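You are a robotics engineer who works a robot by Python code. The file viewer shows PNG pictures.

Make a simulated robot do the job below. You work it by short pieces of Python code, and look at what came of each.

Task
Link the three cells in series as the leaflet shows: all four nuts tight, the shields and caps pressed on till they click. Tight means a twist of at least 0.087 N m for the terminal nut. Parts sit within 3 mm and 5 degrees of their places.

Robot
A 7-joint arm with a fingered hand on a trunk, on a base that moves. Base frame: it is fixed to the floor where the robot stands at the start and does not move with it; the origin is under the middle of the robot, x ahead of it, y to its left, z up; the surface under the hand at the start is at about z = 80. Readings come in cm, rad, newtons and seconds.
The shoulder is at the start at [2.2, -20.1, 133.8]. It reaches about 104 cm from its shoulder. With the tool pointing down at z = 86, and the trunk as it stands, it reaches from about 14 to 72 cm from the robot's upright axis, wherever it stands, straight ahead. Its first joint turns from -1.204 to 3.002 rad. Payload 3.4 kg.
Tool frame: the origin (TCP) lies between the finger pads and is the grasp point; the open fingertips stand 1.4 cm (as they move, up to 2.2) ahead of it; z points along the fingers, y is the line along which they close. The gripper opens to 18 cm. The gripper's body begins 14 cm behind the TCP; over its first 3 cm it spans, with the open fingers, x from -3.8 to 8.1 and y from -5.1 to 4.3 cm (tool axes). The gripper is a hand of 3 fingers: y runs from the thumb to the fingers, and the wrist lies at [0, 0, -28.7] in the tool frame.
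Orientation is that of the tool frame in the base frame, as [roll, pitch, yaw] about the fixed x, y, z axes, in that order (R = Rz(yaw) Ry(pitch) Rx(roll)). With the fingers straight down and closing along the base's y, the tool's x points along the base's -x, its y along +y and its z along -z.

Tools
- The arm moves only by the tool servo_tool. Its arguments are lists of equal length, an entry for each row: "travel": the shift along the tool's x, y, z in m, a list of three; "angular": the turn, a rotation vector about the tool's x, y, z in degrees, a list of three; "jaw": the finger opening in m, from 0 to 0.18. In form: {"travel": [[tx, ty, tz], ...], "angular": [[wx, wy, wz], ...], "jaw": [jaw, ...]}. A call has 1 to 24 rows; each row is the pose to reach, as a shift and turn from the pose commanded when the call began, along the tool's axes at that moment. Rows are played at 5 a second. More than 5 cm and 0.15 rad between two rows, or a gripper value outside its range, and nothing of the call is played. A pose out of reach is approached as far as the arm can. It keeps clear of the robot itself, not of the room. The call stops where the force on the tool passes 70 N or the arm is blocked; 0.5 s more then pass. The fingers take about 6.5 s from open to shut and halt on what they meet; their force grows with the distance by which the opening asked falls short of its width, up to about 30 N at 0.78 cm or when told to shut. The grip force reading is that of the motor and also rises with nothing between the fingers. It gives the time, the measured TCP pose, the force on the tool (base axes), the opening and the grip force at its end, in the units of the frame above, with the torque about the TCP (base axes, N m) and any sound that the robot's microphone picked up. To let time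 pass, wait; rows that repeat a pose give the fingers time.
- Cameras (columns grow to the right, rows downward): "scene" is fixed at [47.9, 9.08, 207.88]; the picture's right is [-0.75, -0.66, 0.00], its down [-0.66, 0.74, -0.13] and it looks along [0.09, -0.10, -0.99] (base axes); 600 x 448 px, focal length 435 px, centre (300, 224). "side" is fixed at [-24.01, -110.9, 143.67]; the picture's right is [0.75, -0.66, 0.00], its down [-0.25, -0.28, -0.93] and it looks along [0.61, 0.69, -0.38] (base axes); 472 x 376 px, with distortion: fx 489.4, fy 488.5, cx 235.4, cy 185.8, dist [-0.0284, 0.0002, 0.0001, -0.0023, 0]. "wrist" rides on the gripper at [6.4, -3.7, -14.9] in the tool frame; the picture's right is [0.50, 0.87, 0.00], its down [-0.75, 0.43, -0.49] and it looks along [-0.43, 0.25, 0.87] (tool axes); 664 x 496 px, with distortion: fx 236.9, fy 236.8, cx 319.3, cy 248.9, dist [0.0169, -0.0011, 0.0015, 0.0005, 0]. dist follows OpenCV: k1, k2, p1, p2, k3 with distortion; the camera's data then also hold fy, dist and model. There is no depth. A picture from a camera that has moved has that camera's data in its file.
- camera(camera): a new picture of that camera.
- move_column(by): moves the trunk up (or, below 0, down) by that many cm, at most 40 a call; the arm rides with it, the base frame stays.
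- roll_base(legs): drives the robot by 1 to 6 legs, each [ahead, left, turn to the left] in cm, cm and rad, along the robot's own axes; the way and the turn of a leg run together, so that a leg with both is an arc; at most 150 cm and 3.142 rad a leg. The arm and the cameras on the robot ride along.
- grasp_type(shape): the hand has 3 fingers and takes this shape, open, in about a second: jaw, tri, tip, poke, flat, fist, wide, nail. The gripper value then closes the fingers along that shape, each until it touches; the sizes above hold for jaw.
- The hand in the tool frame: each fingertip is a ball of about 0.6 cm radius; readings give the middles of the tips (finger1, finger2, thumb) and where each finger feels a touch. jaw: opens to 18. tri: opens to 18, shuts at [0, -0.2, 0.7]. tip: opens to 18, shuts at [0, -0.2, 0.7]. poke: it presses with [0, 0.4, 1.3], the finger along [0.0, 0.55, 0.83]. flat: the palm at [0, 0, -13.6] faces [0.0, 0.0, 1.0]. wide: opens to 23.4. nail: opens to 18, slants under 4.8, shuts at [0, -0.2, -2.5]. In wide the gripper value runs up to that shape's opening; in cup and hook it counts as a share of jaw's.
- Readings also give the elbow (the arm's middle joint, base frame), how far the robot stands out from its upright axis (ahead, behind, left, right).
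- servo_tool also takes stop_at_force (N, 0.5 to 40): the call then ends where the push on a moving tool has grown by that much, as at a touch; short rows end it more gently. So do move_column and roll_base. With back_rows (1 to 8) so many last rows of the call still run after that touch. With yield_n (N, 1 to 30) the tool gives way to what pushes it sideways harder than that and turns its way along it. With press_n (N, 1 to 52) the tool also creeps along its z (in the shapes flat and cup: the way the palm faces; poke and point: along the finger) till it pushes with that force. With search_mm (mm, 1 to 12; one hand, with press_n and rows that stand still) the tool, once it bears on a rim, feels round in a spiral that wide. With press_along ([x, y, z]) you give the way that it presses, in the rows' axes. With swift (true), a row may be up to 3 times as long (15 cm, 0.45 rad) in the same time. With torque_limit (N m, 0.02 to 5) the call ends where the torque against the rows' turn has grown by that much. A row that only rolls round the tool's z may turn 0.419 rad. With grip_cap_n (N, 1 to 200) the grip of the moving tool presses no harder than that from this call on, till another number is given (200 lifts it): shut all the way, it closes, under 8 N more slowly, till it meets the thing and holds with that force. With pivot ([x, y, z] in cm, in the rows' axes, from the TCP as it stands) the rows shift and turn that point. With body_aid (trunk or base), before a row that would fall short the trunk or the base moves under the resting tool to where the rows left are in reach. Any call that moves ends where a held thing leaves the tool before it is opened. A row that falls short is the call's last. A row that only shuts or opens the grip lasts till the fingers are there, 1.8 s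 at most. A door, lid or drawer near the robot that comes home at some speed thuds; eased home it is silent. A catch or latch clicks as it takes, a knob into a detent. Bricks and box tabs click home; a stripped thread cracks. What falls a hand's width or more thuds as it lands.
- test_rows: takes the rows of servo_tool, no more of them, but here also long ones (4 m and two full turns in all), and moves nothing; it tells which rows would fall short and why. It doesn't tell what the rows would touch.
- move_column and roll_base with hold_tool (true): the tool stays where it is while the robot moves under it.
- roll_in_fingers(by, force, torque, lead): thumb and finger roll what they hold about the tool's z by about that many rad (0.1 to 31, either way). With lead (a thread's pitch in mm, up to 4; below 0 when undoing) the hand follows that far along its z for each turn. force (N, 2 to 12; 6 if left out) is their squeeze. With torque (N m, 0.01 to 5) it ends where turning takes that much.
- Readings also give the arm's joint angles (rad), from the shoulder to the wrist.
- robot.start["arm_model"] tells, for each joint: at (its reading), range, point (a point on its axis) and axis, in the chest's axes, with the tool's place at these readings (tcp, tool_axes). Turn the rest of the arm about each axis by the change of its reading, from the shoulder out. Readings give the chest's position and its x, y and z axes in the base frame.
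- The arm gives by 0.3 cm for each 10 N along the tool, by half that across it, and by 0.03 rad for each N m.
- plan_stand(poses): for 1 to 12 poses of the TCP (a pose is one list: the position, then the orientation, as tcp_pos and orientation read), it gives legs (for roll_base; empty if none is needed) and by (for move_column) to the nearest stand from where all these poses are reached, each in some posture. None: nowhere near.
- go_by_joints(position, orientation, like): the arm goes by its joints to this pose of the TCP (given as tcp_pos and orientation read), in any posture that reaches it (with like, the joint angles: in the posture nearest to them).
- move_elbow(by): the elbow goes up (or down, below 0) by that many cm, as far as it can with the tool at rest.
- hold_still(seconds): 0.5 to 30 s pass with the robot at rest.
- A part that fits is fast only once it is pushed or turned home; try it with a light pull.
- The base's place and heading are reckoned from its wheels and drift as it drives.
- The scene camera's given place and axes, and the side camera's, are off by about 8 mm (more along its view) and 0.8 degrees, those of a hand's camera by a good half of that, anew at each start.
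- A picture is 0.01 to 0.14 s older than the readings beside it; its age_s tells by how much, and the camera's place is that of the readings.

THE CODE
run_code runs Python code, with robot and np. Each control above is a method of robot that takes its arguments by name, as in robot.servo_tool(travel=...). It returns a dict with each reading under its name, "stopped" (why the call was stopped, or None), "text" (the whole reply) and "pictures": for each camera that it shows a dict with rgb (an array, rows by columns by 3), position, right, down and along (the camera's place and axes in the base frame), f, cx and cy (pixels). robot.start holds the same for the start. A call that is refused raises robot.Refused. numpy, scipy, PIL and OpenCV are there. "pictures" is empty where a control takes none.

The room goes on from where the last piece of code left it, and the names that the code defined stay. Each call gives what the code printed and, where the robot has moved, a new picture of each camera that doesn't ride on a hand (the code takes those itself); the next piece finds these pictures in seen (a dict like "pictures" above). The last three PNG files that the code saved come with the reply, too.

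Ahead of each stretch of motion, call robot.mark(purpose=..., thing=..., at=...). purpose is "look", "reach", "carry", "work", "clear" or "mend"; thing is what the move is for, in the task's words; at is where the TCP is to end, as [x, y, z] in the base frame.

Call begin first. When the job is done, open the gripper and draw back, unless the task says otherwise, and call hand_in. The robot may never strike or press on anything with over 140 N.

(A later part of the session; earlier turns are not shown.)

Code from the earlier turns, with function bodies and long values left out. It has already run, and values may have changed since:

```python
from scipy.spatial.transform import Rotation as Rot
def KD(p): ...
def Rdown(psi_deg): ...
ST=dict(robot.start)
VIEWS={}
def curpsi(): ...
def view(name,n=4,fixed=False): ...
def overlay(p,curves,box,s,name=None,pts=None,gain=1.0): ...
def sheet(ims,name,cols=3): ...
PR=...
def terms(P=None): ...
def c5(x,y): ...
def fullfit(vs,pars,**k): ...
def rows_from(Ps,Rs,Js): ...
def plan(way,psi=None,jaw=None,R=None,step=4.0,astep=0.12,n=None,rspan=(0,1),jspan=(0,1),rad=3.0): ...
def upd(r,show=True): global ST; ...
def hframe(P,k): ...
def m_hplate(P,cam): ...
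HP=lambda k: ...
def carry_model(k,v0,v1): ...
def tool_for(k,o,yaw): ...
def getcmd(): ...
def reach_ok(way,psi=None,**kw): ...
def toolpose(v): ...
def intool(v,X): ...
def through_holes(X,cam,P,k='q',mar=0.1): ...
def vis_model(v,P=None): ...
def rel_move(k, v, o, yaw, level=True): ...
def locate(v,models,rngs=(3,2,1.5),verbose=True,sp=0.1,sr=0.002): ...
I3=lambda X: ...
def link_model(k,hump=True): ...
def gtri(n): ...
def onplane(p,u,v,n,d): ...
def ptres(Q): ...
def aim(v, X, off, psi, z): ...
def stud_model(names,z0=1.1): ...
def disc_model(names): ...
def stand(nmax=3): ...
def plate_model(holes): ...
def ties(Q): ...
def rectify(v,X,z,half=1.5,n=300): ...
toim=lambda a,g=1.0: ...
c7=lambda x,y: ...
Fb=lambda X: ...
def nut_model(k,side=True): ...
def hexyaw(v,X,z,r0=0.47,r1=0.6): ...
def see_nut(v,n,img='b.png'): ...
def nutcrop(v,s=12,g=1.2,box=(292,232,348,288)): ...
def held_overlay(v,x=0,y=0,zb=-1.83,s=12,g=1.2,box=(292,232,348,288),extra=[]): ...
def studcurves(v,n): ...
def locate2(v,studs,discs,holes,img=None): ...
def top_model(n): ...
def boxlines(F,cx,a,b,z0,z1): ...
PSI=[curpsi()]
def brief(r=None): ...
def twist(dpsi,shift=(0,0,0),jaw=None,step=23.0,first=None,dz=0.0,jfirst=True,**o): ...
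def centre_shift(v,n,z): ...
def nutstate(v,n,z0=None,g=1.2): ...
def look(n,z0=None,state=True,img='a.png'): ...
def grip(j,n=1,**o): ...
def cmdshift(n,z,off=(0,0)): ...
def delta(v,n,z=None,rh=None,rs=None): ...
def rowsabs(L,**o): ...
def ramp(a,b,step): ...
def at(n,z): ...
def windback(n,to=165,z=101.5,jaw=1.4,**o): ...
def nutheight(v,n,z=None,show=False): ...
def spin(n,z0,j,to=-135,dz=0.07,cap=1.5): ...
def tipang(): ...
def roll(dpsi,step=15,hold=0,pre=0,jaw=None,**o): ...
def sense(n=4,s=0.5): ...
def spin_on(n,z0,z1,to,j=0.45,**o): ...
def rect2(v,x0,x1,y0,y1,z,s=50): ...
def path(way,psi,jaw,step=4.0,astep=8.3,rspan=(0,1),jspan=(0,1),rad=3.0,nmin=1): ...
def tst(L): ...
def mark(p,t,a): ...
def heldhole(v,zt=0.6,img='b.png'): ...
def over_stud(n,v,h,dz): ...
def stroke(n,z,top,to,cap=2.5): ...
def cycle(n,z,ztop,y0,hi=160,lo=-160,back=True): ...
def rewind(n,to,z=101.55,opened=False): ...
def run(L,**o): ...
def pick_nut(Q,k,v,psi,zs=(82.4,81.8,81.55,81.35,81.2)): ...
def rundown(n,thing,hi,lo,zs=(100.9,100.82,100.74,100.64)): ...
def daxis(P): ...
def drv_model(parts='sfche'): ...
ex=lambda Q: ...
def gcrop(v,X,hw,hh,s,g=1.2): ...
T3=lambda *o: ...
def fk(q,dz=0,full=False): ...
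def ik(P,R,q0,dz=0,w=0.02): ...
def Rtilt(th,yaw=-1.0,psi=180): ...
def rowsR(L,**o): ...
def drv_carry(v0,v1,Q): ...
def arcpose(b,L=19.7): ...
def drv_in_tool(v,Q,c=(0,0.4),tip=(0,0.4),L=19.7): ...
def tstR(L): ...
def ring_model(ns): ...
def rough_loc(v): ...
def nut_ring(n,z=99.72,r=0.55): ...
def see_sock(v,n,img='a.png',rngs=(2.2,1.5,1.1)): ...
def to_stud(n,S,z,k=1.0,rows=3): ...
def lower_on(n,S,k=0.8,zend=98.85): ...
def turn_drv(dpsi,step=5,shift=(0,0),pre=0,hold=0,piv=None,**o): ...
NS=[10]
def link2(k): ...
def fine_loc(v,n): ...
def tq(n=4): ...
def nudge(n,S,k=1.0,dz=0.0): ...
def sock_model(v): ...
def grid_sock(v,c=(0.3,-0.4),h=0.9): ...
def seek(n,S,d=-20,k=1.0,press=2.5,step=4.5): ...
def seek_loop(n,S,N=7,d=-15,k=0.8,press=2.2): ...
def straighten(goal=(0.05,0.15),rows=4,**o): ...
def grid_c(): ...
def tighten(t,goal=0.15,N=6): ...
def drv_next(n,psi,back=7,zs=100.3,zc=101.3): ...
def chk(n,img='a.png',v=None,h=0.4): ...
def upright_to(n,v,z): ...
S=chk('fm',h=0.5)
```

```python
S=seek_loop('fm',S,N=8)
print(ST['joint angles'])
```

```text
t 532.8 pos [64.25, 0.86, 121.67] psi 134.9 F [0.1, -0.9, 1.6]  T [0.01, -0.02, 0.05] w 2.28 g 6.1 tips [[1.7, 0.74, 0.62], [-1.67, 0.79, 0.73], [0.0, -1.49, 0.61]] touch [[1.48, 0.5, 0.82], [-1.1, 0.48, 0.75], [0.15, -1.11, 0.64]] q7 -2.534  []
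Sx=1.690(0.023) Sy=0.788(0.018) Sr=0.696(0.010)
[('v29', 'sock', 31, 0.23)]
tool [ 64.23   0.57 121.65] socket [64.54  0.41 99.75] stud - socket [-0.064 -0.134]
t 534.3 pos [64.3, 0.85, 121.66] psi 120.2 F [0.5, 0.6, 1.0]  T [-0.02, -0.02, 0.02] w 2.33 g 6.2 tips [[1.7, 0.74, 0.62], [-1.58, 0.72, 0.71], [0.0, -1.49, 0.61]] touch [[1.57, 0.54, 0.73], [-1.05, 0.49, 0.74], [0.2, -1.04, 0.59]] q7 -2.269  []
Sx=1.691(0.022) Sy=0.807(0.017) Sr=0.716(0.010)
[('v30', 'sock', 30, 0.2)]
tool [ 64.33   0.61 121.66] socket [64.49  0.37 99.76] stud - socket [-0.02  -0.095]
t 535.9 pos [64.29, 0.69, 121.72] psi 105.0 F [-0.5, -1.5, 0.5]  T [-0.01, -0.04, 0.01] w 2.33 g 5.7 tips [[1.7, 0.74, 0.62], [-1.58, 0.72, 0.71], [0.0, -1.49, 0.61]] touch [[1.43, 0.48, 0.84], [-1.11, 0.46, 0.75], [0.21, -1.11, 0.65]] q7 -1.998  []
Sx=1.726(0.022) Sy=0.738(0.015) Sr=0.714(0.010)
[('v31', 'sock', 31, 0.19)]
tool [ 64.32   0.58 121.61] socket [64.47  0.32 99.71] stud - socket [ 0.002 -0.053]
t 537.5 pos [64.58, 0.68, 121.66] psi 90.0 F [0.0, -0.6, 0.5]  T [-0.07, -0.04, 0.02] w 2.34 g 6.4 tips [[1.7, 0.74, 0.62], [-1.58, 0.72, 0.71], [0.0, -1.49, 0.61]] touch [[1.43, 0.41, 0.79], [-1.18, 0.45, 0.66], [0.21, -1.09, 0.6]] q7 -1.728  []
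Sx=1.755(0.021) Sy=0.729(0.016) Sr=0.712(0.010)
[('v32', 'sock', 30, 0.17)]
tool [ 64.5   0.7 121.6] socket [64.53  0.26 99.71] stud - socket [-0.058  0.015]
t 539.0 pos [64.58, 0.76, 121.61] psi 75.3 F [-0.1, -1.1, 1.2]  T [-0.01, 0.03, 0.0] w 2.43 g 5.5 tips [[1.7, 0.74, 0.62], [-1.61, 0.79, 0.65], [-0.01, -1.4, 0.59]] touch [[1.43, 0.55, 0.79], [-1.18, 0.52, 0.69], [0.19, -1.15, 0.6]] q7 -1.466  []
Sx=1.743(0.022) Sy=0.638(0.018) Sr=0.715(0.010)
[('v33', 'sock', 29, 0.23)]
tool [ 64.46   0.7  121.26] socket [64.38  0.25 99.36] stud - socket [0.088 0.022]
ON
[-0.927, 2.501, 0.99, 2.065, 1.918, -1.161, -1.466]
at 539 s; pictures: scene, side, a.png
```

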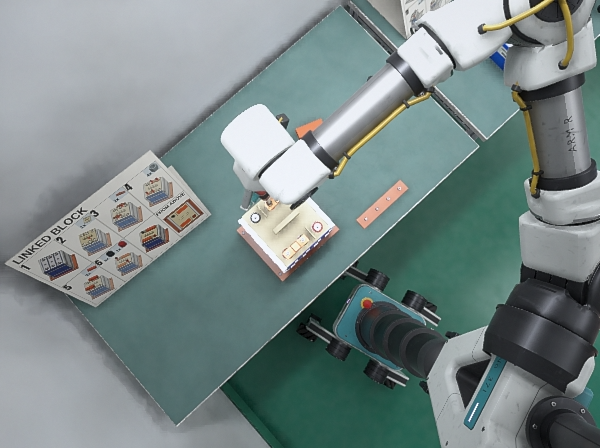

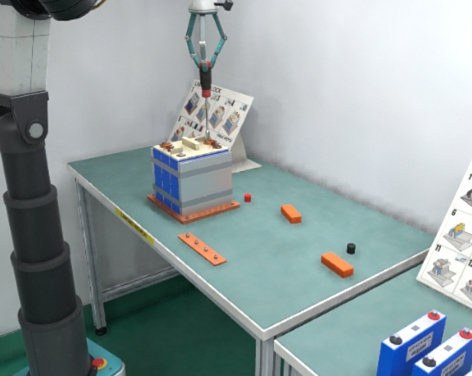

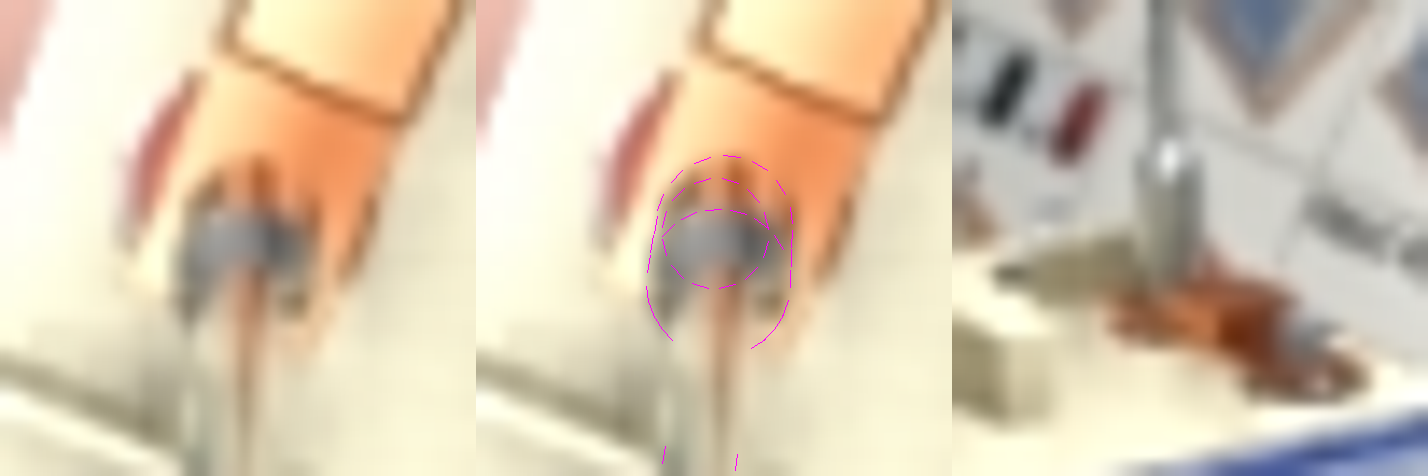

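```python
def seek_loop(n,S,z0,N=7,d=-15,k=0.7,press=2.5):
    for i in range(N):
        if np.linalg.norm(terms()[n][:2]-S[:2])>0.36: print('odd fit');break
        r,S=seek(n,S,d=d,k=k,press=press,step=3.8);zc=getcmd()[0][2];print('zc %.2f'%zc)
        if r['stopped'] or (r['tcp_pos'][2]+zc)/2<z0-0.22: print('ON');break
        if 'out of reach' in r['text']: break
    return S
S[:2]=terms()['fm'][:2]-[0.03,0.01]
S=seek_loop('fm',S,121.62,N=5)
print(ST['joint angles'])
```

```text
t 540.5 pos [64.57, 0.91, 121.58] psi 59.9 F [-0.2, -0.8, 2.4]  T [-0.06, 0.05, -0.02] w 2.44 g 5.6 tips [[1.7, 0.74, 0.62], [-1.61, 0.79, 0.65], [-0.01, -1.4, 0.59]] touch [[1.51, 0.44, 0.81], [-1.16, 0.58, 0.76], [0.15, -1.09, 0.63]] q7 -1.197  []
Sx=1.772(0.020) Sy=0.631(0.017) Sr=0.711(0.010)
[('v34', 'sock', 31, 0.27)]
tool [ 64.55   0.74 121.24] socket [64.34  0.23 99.34] stud - socket [0.132 0.041]
zc 121.49
t 542.1 pos [65.03, 0.78, 121.6] psi 45.0 F [-0.7, -0.3, 0.7]  T [0.0, 0.03, 0.01] w 2.44 g 5.8 tips [[1.6, 0.89, 0.6], [-1.61, 0.79, 0.65], [-0.01, -1.4, 0.59]] touch [[1.53, 0.63, 0.83], [-1.17, 0.57, 0.68], [0.27, -1.12, 0.54]] q7 -0.942  []
Sx=1.995(0.022) Sy=0.709(0.017) Sr=0.707(0.010)
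[('v35', 'sock', 28, 0.28)]
tool [ 65.02   0.75 121.45] socket [64.45  0.24 99.54] stud - socket [0.025 0.036]
zc 121.42
t 543.7 pos [65.1, 0.68, 121.3] psi 29.9 F [-0.5, 1.3, -0.8]  T [-0.04, 0.01, 0.02] w 2.43 g 5.4 tips [[1.68, 0.89, 0.67], [-1.61, 0.79, 0.65], [-0.01, -1.4, 0.59]] touch [[1.49, 0.62, 0.85], [-1.22, 0.48, 0.64], [0.19, -1.07, 0.63]] q7 -0.679  []
Sx=2.006(0.022) Sy=0.722(0.019) Sr=0.713(0.011)
[('v36', 'sock', 30, 0.3)]
tool [ 65.11   0.61 121.27] socket [64.44  0.19 99.36] stud - socket [0.032 0.078]
zc 121.24
ON
[-0.864, 2.587, 0.897, 2.047, 1.95, -1.114, -0.679]
at 544 s; pictures: scene, side, a.png
```

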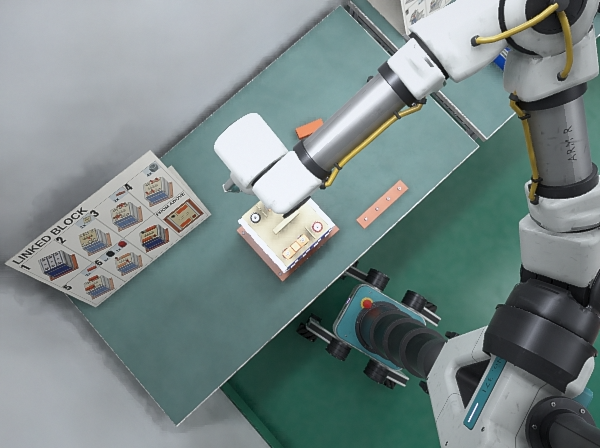

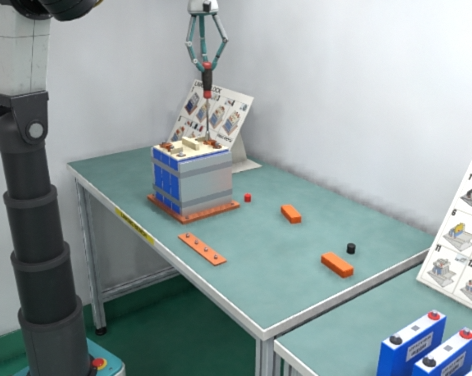

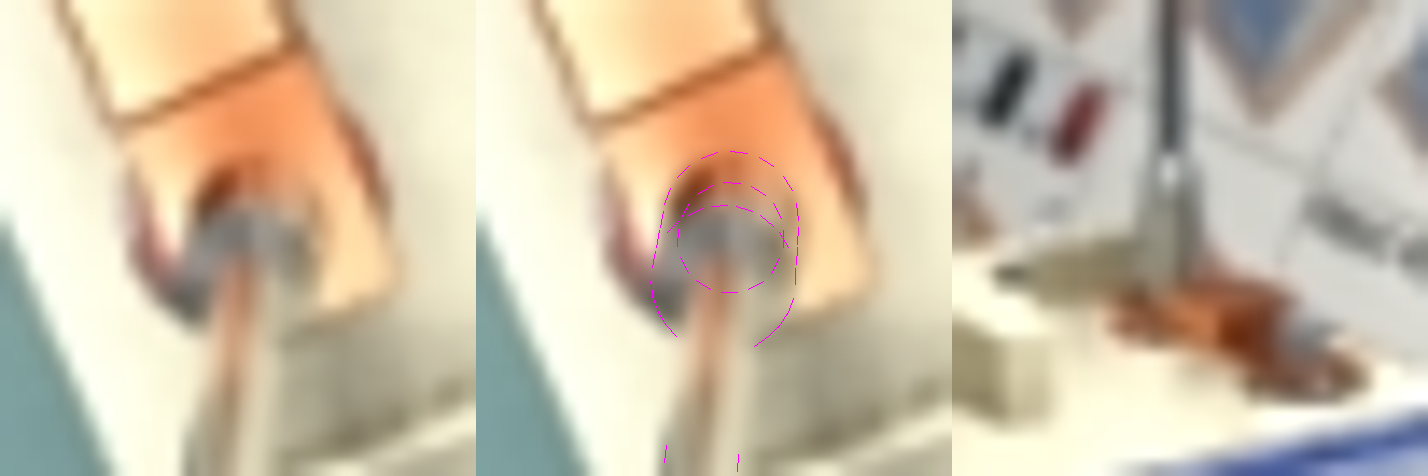

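```python
c,R=getcmd();R1=Rdown(30);w=(R1*R.inv()).as_rotvec();t=np.array(at('fm',120.75))+[0,0.1,0]
L=[(c+(t-c)*f,Rot.from_rotvec(w*f)*R,0) for f in (0.15,0.4,0.7,0.9,1.0)];assert tstR(L)
r=rowsR(L,grip_cap_n=3)
r=rowsR([(t-[0,0,d],R1,0) for d in (0.3,0.7,1.1,1.5,1.75)],grip_cap_n=1.2,stop_at_force=9)
PR.update(SL=ST['tcp_pos'][2]-0.72-98.97,Sx=0,Sy=0,Cx=0,Cy=0);PSI[0]=curpsi()
S=chk('fm',h=0.5)
sheet([overlay(VIEWS[v],[],(260,140,380,300),5) for v in ('v36','v%d'%NS[0])],'b.png',2)
```

```text
5 every row is in reach
fingertips at the last pose, as now bent (base frame): [[62.6, 0.3, 120.2], [65.5, 1.9, 120.1], [65.2, -0.8, 120.2]]
t 545.2 pos [64.53, 0.31, 120.88] psi 29.9 F [-0.2, 0.4, 0.0]  T [-0.02, -0.04, 0.02] w 2.29 g 2.6 tips [[1.76, 0.89, 0.69], [-1.61, 0.79, 0.65], [-0.01, -1.4, 0.59]] touch [[1.5, 0.57, 0.69], [-1.12, 0.54, 0.64], [0.18, -1.02, 0.62]] q7 -0.705  []
t 546.5 pos [64.46, 0.28, 120.59] psi 29.9 F [-0.6, 0.9, 2.4]  T [0.01, 0.0, 0.02] w 2.28 g 1.5 tips [[1.77, 0.99, 0.79], [-1.57, 0.84, 0.64], [0.02, -1.47, 0.67]] touch [[1.46, 0.56, 0.79], None, [0.18, -1.16, 0.79]] q7 -0.709 stopped in row 4: the force on the tool changed by as much as was asked; the commanded pose now lies on the row's line, as far along as the tool got []
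Sx=0.155(0.023) Sy=-0.084(0.020) Sr=0.711(0.010)
[('v37', 'sock', 30, 0.22)]
tool [ 64.45   0.35 120.53] socket [64.35  0.17 98.91] stud - socket [0.118 0.1  ]
at 546 s; pictures: scene, side, a.png, b.png
```

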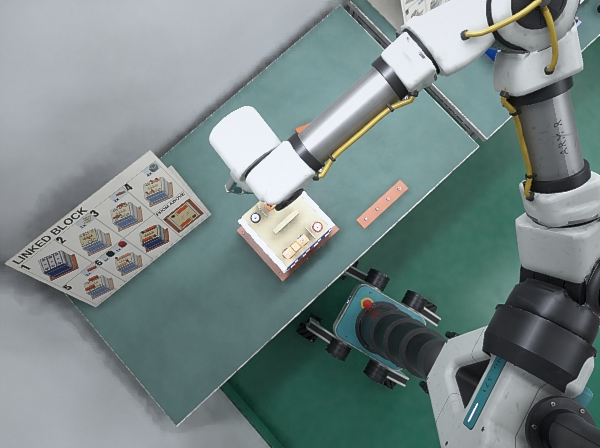

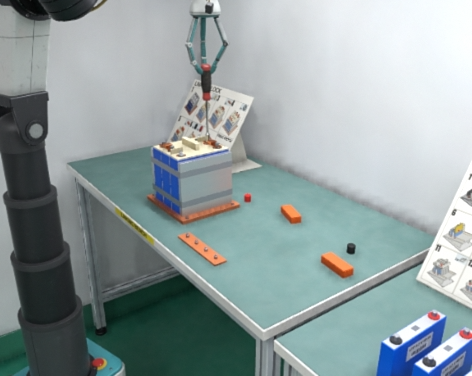

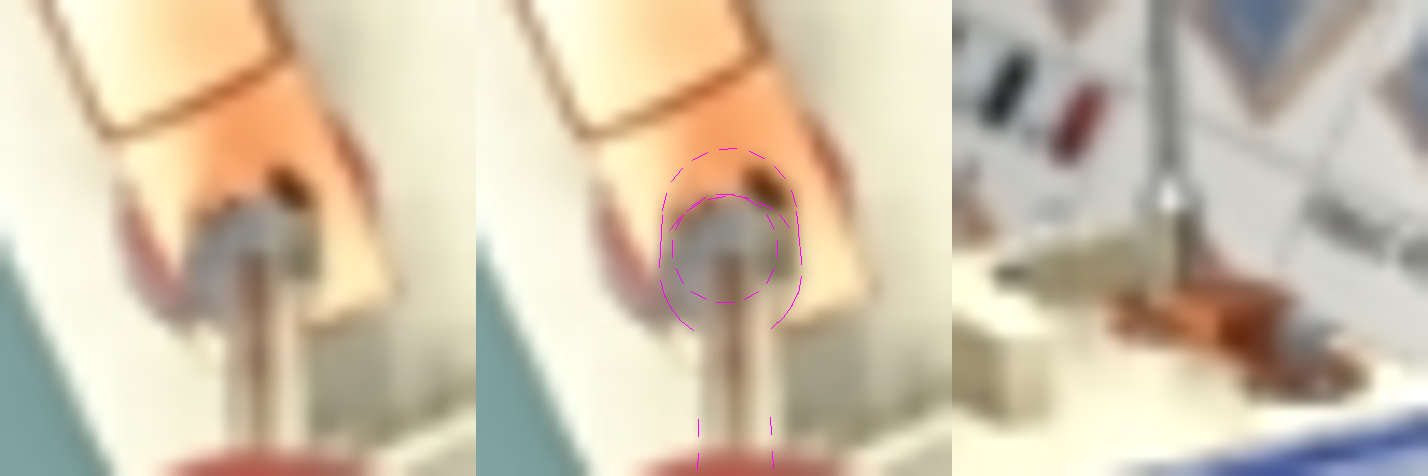

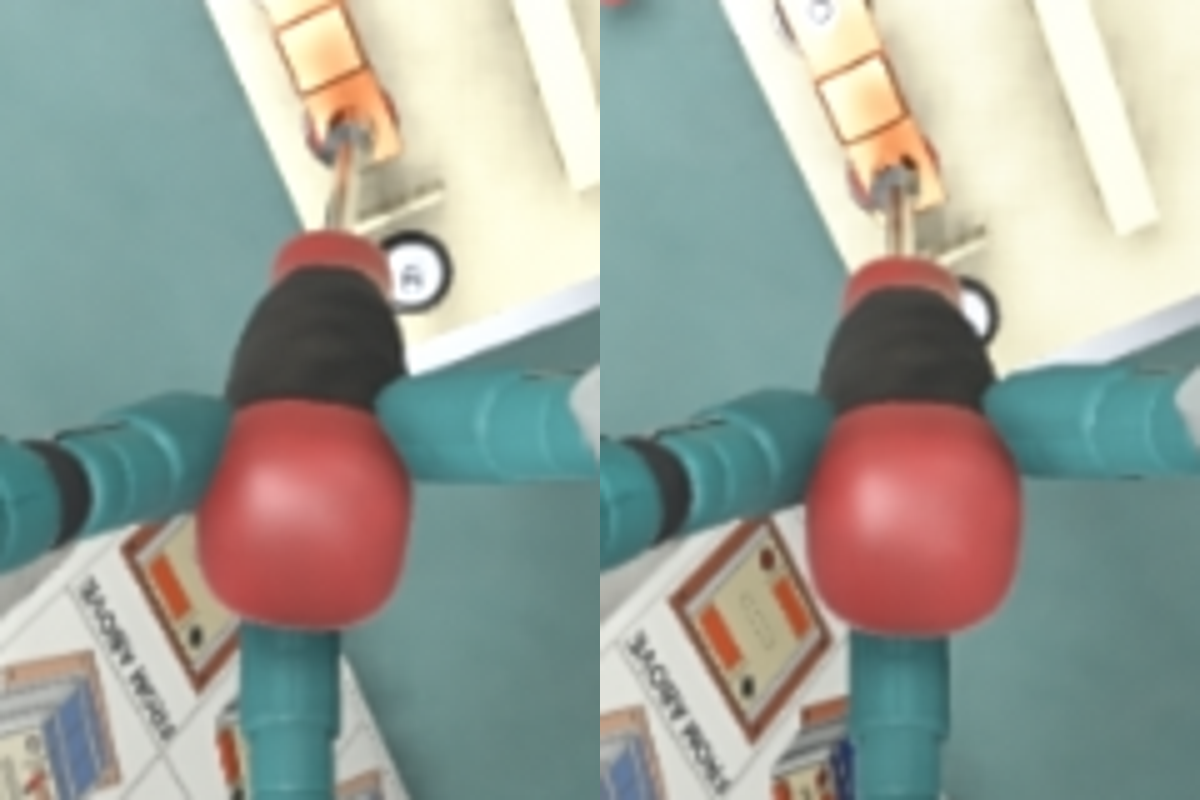

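```python
c,R=getcmd()
r=rowsR([(c+[0,0,0.1],R,3.7),(c+[0,0,0.1],R,3.7)]+[([c[0],c[1],z],R,3.7) for z in (120.2,119.7,119.3,119.0)],grip_cap_n=7,stop_at_force=5)
view('g1')
r=grip(0,n=2,grip_cap_n=7)
PR.update(SL=ST['tcp_pos'][2]-0.72-98.92,Sx=0,Sy=0,Cx=0,Cy=0);PSI[0]=curpsi()
S=chk('fm',h=0.5)
sheet([overlay(VIEWS[v],[],(260,140,380,300),5) for v in ('g1','v%d'%NS[0])],'b.png',2)
```

```text
t 548.2 pos [64.45, 0.31, 119.08] psi 29.9 F [0.3, 0.0, 0.8]  T [0.01, 0.0, 0.0] w 3.65 g 0.0 tips [[2.23, 1.19, 0.68], [-2.11, 1.23, 0.73], [0.0, -2.49, 0.73]] touch None q7 -0.691  []
t 549.9 pos [64.45, 0.29, 119.04] psi 29.9 F [-0.7, -0.1, 0.4] [-0.06, 0.19, -0.12] T [-0.02, -0.01, -0.01] w 2.92 g 6.7 tips [[1.84, 1.1, 0.67], [-1.72, 1.03, 0.7], [0.0, -1.9, 0.65]] touch [[1.48, 0.74, 0.65], [-1.28, 0.79, 0.71], [0.12, -1.54, 0.7]] q7 -0.691  []
Sx=-0.083(0.021) Sy=-0.127(0.019) Sr=0.715(0.010)
[('v38', 'sock', 31, 0.24)]
tool [ 64.38   0.26 118.85] socket [64.47  0.21 98.73] stud - socket [0.004 0.06 ]
at 550 s; pictures: scene, side, a.png, b.png
```

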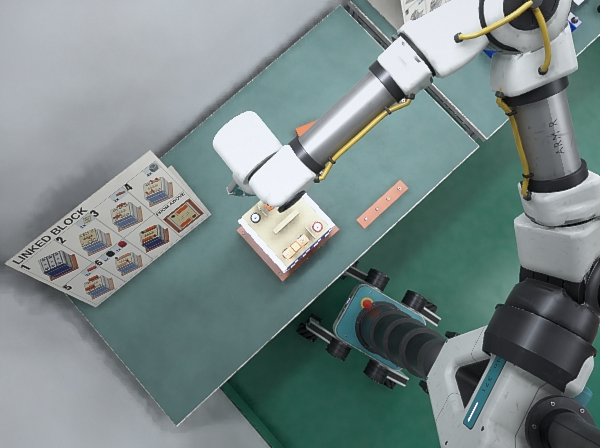

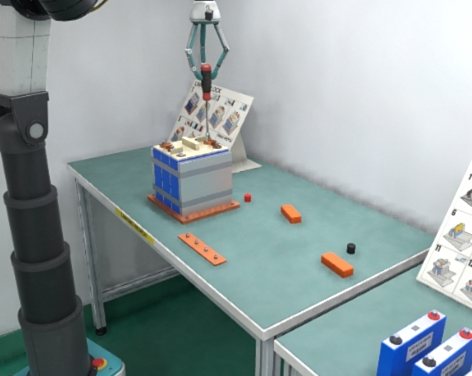

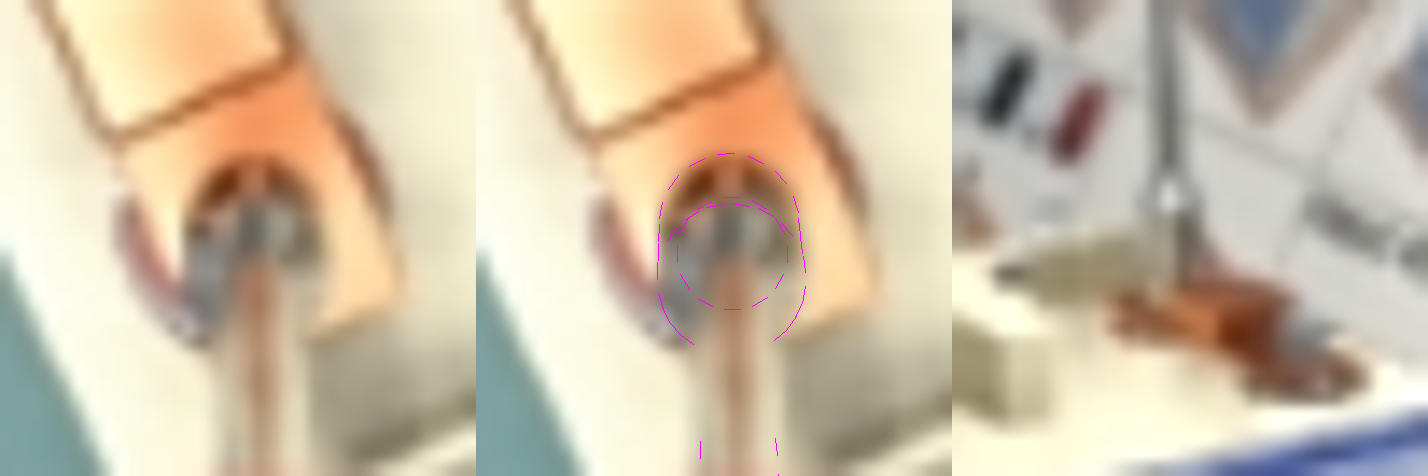

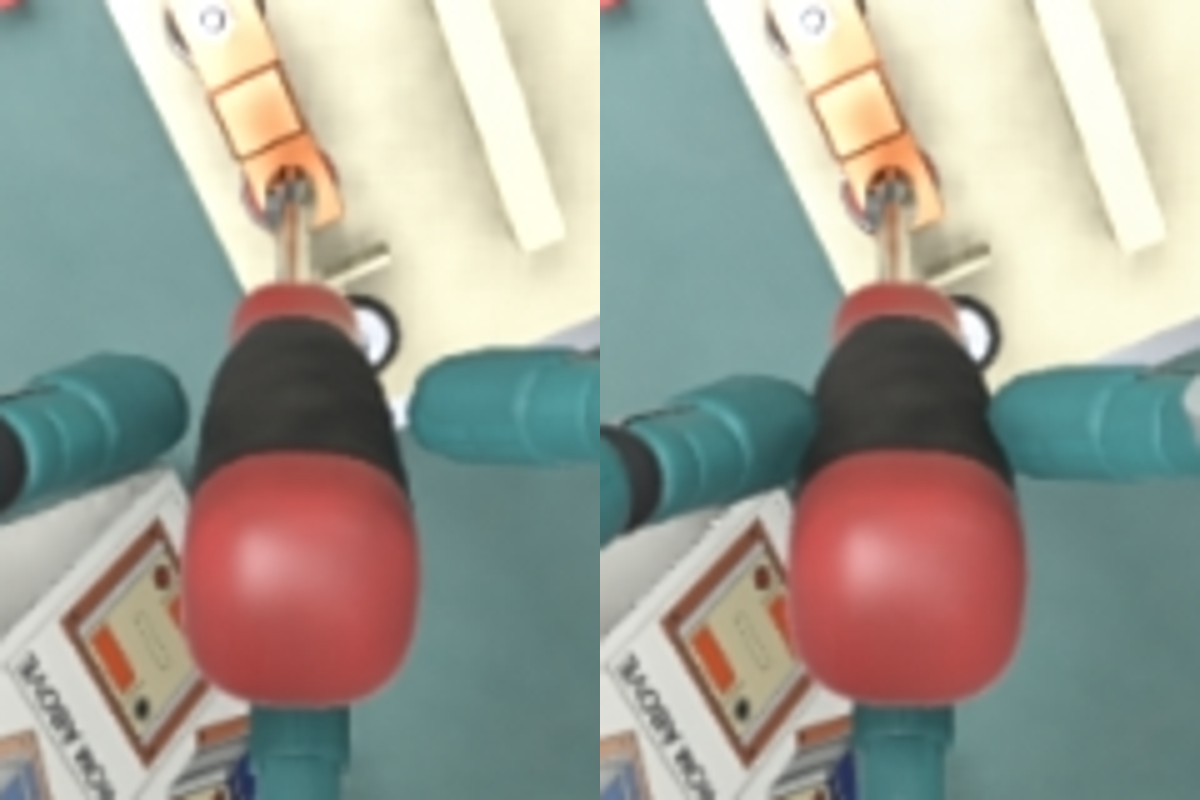

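```python
def run_in(lo=-170):
    while PSI[0]>lo+5:
        r=roll(max(-120,lo-PSI[0]),step=5,torque_limit=0.06)
        if r['stopped']: return True
        assert 'out of reach' not in r['text'] and all(r['touch'])
    return False
def tighten(t,goal=0.15,N=4):
    for i in range(N):
        if t>=goal-0.02: return t
        r=roll(-24,step=1.6,torque_limit=float(np.clip(goal-t+0.01,0.04,0.11)))
        t=tq(4)
    return t
if run_in():
    t=tighten(tq(2))
```

```text
t 555.2 pos [64.43, 0.28, 119.06] psi -89.9 F [-1.1, -0.4, -0.1]  T [0.02, -0.02, 0.03] w 2.97 g 7.1 tips [[1.83, 1.0, 0.74], [-1.74, 1.06, 0.55], [-0.03, -2.05, 0.76]] touch [[1.46, 0.7, 0.67], [-1.29, 0.77, 0.66], [0.06, -1.6, 0.69]] q7 1.375  []
tip r [2.09 2.04 2.05] lag [ 1.3 -1.7  3.3]
t 558.0 pos [64.47, 0.29, 119.04] psi -134.0 F [-0.7, -0.7, 0.4]  T [0.0, 0.0, 0.03] w 2.91 g 7.1 tips [[1.79, 0.91, 0.7], [-1.73, 1.01, 0.7], [-0.03, -2.05, 0.76]] touch [[1.51, 0.61, 0.66], [-1.24, 0.74, 0.67], [0.05, -1.61, 0.67]] q7 2.147 stopped in row 10: the torque grew by the amount asked; the commanded pose is now the measured one []
tip r [2.01 2.   2.05] lag [ 3.1 -2.7  3.3]
Tz [0.06, 0.06] mean 0.060 F [-0.24, -0.31, 0.03] z 119.04
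t 564.4 pos [64.52, 0.22, 118.94] psi -155.3 F [-0.1, -0.4, 0.7]  T [-0.01, 0.02, 0.13] w 2.95 g 7.4 tips [[1.74, 1.02, 0.7], [-1.69, 0.87, 0.66], [-0.03, -2.05, 0.76]] touch [[1.5, 0.65, 0.67], [-1.3, 0.69, 0.69], [0.17, -1.54, 0.67]] q7 2.519 stopped in row 15: the torque grew by the amount asked; the commanded pose is now the measured one []
tip r [2.02 1.9  2.05] lag [-0.4 -5.8  3.3]
Tz [0.17, 0.19, 0.18, 0.17] mean 0.178 F [-0.23, -0.1, 0.04] z 118.93
at 566 s; pictures: scene, side
```

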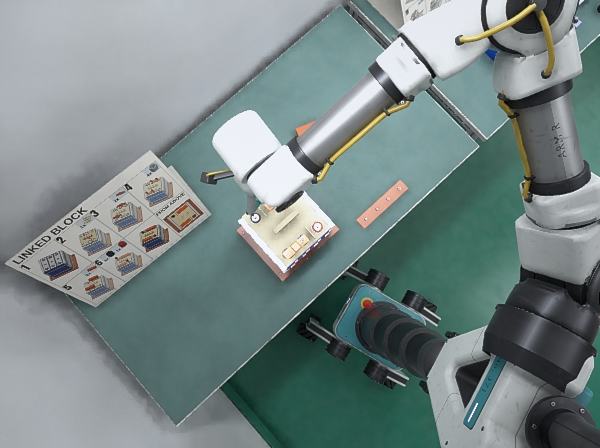

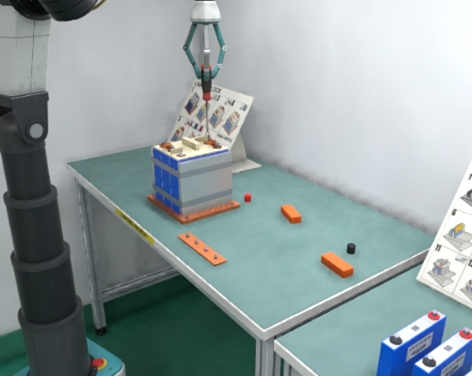

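```python
mark('carry','nut driver',at('fr',120.4))
r=roll(8,step=4)
c,R=getcmd()
r=rowsR([(c+[0,0,z],R,0) for z in (0.25,0.55,0.9,1.4,1.9)],stop_at_force=7)
S=chk('fm',h=0.5)
sheet([overlay(VIEWS[v],[],(260,140,380,300),5) for v in ('v38','v%d'%NS[0])],'b.png',2)
```

```text
t 567.3 pos [64.52, 0.27, 118.95] psi -147.3 F [1.0, -0.6, 0.1]  T [-0.01, -0.01, 0.07] w 2.97 g 6.9 tips [[1.58, 1.1, 0.63], [-1.74, 0.82, 0.71], [-0.03, -2.05, 0.76]] touch [[1.4, 0.69, 0.64], [-1.49, 0.58, 0.7], [0.08, -1.55, 0.72]] q7 2.382  []
tip r [1.93 1.92 2.05] lag [-4.8 -7.8  3.3]
t 568.9 pos [64.31, 0.4, 120.92] psi -147.6 F [-0.4, 0.1, -1.2]  T [-0.01, -0.04, 0.0] w 2.99 g 7.2 tips [[1.69, 0.97, 0.54], [-1.8, 0.93, 0.65], [-0.03, -2.05, 0.76]] touch [[1.54, 0.76, 0.71], [-1.44, 0.72, 0.7], [0.1, -1.61, 0.74]] q7 2.368  []
Sx=0.129(0.022) Sy=0.076(0.020) Sr=0.724(0.010)
[('v39', 'sock', 30, 0.32)]
tool [ 64.46   0.19 120.65] socket [ 64.41   0.22 100.53] stud - socket [0.057 0.053]
at 569 s; pictures: scene, side, a.png, b.png
```

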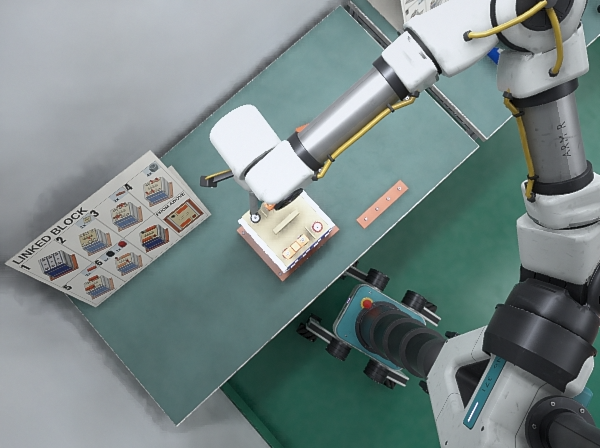

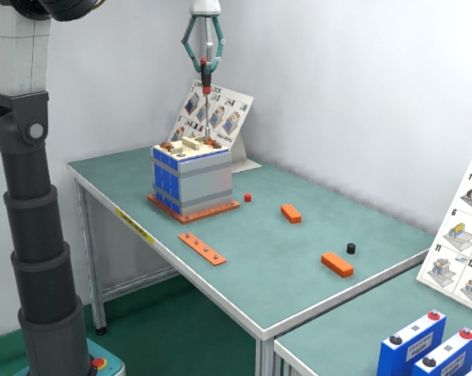

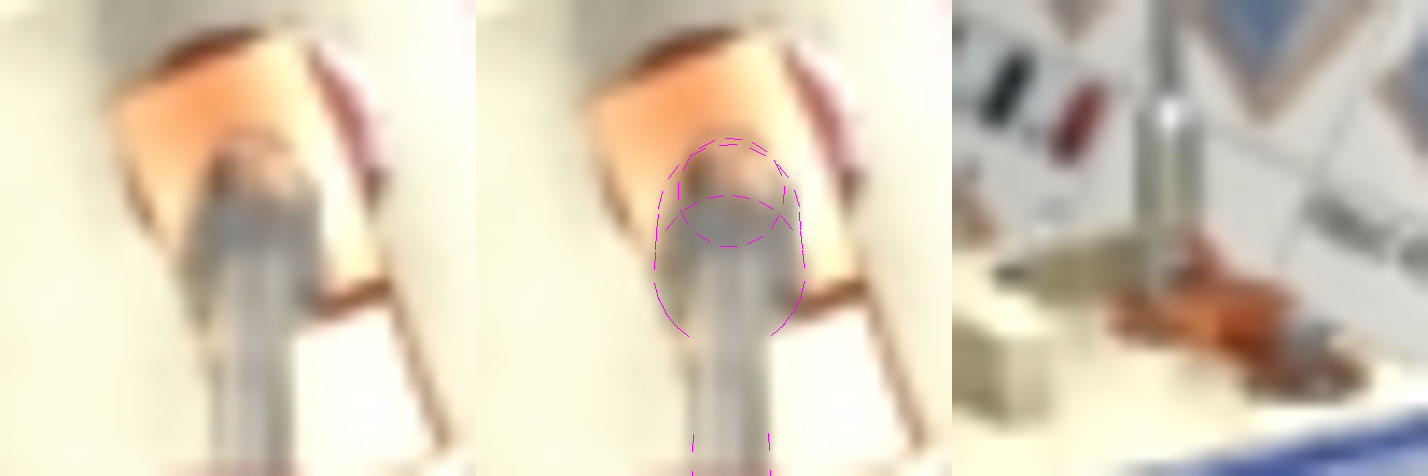

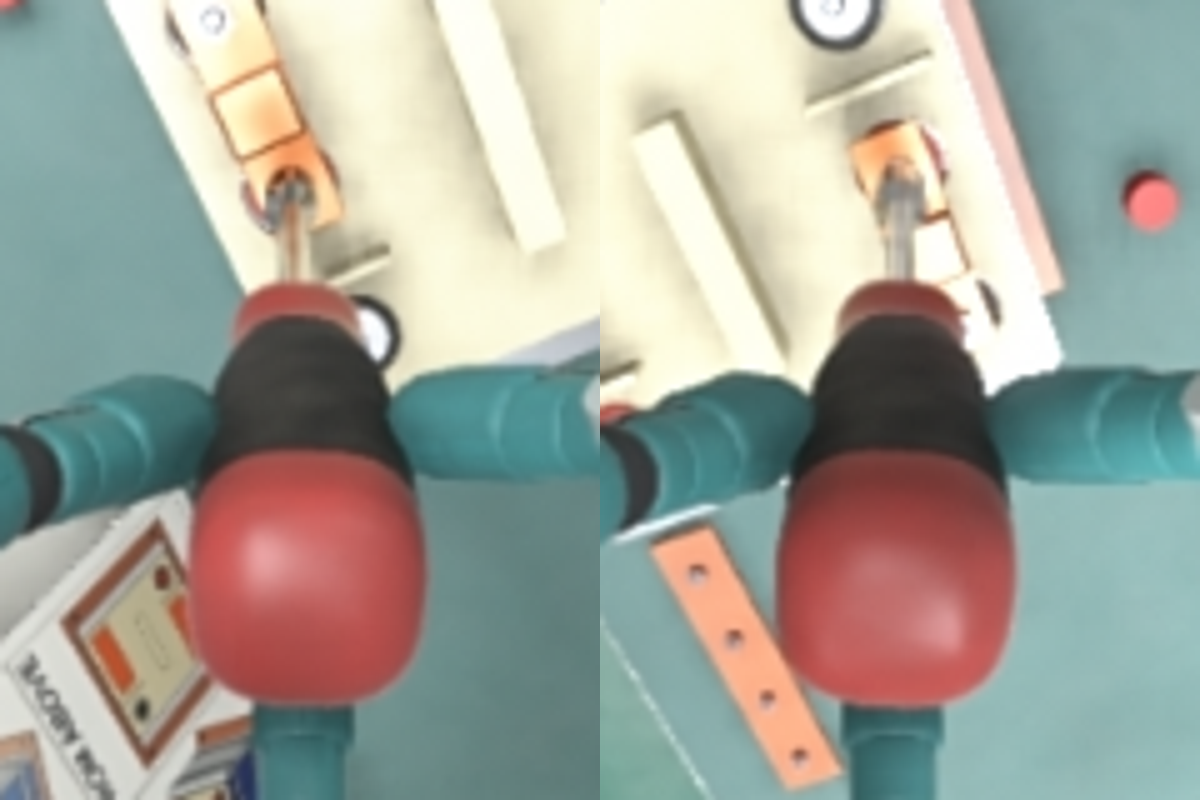

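```python
PR['SL']=19.3
def drv_over(n,psi,zs=100.2):
    s=getcmd()[0];a0=PSI[0];tg=np.array(at(n,s[2]))-Rdown(psi).apply([PR['Sx'],PR['Sy'],0])+[0,0.1,0];ze=zs+0.72+PR['SL']
    k=max(4,int(np.linalg.norm(tg-s)/1.3));f=0.5-0.5*np.cos(np.pi*(np.arange(k)+1)/k)
    L=[(s+(tg-s)*x,a0+7.5*(i+1),0) for i,x in enumerate(f)];a0+=7.5*k
    L+=[(tg,a,0) for a in ramp(a0,psi-8,21)]+[([tg[0],tg[1],(s[2]+ze)/2],psi-2,0),([tg[0],tg[1],ze],psi,0)]
    assert tst(L);return run(L)
r=drv_over('fr',147,100.3)
S=chk('fr',h=0.7);print(ST['joint angles'])
```

```text
19 every row is in reach
fingertips at the last pose, as now bent (base frame): [[64.7, -6.2, 119.7], [61.8, -4.2, 119.6], [64.9, -2.8, 119.6]]
t 573.0 pos [63.83, -4.44, 120.3] psi 146.8 F [-0.2, -0.4, -1.0]  T [0.01, -0.01, 0.01] w 2.89 g 7.5 tips [[1.81, 0.84, 0.63], [-1.76, 0.85, 0.74], [-0.03, -2.05, 0.76]] touch [[1.56, 0.64, 0.81], [-1.28, 0.67, 0.7], [0.07, -1.65, 0.74]] q7 -2.758  []
Sx=0.119(0.017) Sy=0.008(0.016) Sr=0.718(0.009)
[('v40', 'sock', 32, 0.12)]
tool [ 63.7   -4.61 120.34] socket [ 63.7   -4.68 100.32] stud - socket [ 0.258 -0.025]
[-1.011, 2.37, 1.066, 2.087, 1.878, -1.309, -2.758]
at 573 s; pictures: scene, side, a.png
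```

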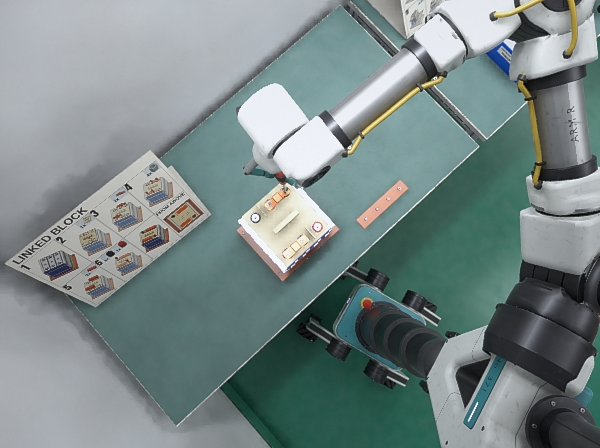

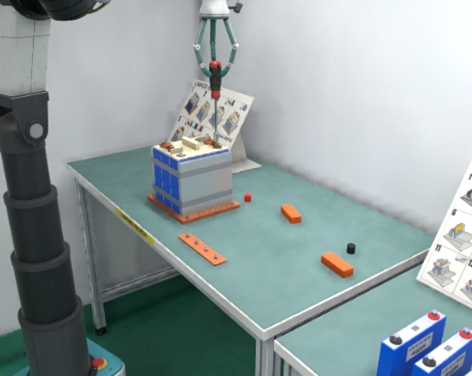

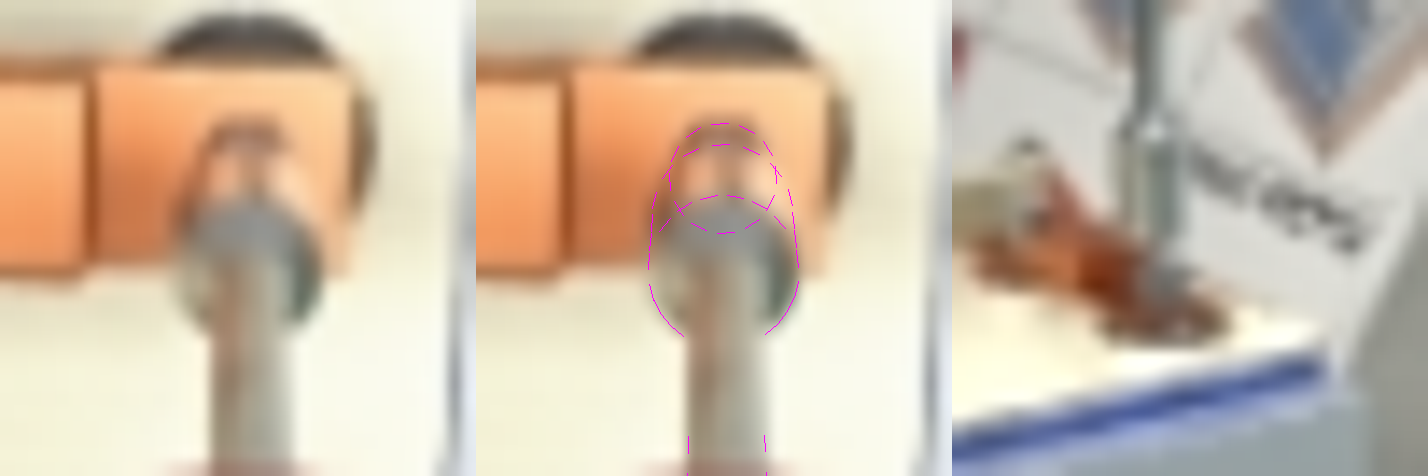

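```python
mark('work','fourth nut',at('fr',119.1))
r=lower_on('fr',S,k=0.8,zend=99.0)
S=chk('fr');z0=(ST['tcp_pos'][2]+getcmd()[0][2])/2;print(z0)
if z0>119.55: S=seek_loop('fr',S,min(z0,119.78),N=7)
```

```text
t 574.6 pos [64.11, -4.39, 119.03] psi 146.8 F [0.9, 0.3, -1.4]  T [0.03, -0.01, -0.02] w 2.89 g 7.4 tips [[1.81, 0.84, 0.63], [-1.76, 0.85, 0.74], [-0.03, -2.05, 0.76]] touch [[1.44, 0.63, 0.71], [-1.3, 0.7, 0.67], [0.13, -1.61, 0.78]] q7 -2.756  []
Sx=0.092(0.022) Sy=0.037(0.017) Sr=0.727(0.010)
[('v41', 'sock', 30, 0.21)]
tool [ 64.08  -4.65 119.  ] socket [63.99 -4.69 98.98] stud - socket [-0.026 -0.016]
119.02001573166558
at 575 s; pictures: scene, side, a.png
```

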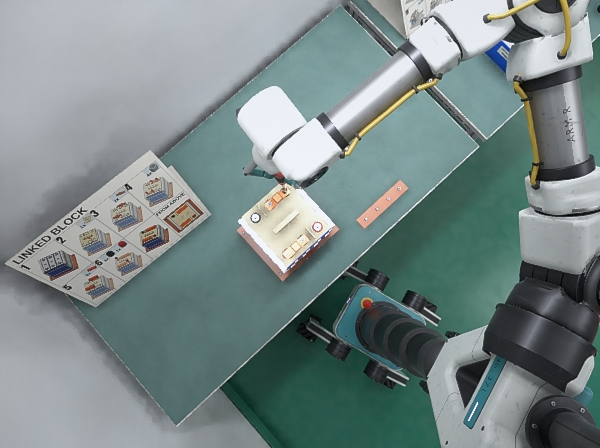

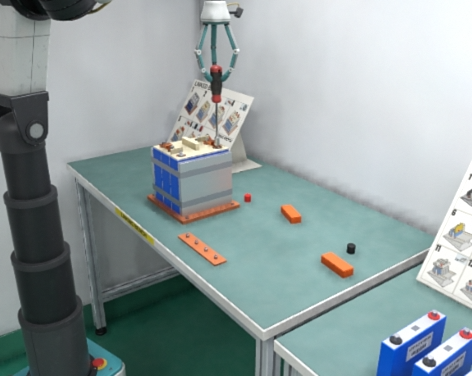

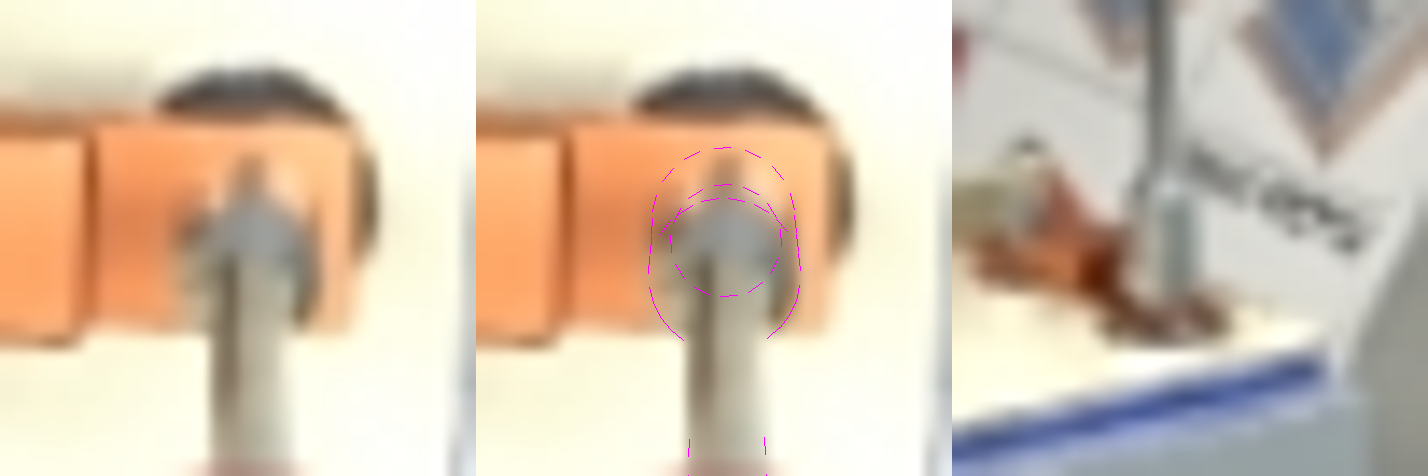

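```python
if run_in():
    t=tighten(tq(2))
```

```text
t 577.3 pos [64.08, -4.55, 119.05] psi 101.5 F [-0.5, -1.1, -1.7]  T [-0.01, -0.04, 0.04] w 2.95 g 6.8 tips [[1.81, 0.84, 0.63], [-1.7, 0.89, 0.58], [-0.03, -2.05, 0.76]] touch [[1.63, 0.59, 0.65], [-1.29, 0.66, 0.61], [0.16, -1.65, 0.68]] q7 -1.979 stopped in row 10: the torque grew by the amount asked; the commanded pose is now the measured one []
tip r [2.   1.92 2.05] lag [ 5.1 -5.4  3.3]
Tz [0.08, 0.09] mean 0.085 F [0.13, 0.02, -1.59] z 119.05
t 583.0 pos [64.04, -4.53, 119.04] psi 82.8 F [0.7, -0.2, -1.9]  T [-0.01, 0.01, 0.12] w 3.02 g 6.7 tips [[1.81, 0.84, 0.63], [-1.67, 0.89, 0.63], [-0.03, -2.05, 0.76]] touch [[1.44, 0.59, 0.69], [-1.38, 0.68, 0.62], [0.06, -1.71, 0.73]] q7 -1.665 stopped in row 13: the torque grew by the amount asked; the commanded pose is now the measured one []
tip r [2.   1.89 2.05] lag [ 5.1 -4.9  3.3]
Tz [0.14, 0.11, 0.14, 0.14] mean 0.133 F [0.06, -0.41, -2.51] z 119.04
at 585 s; pictures: scene, side
```

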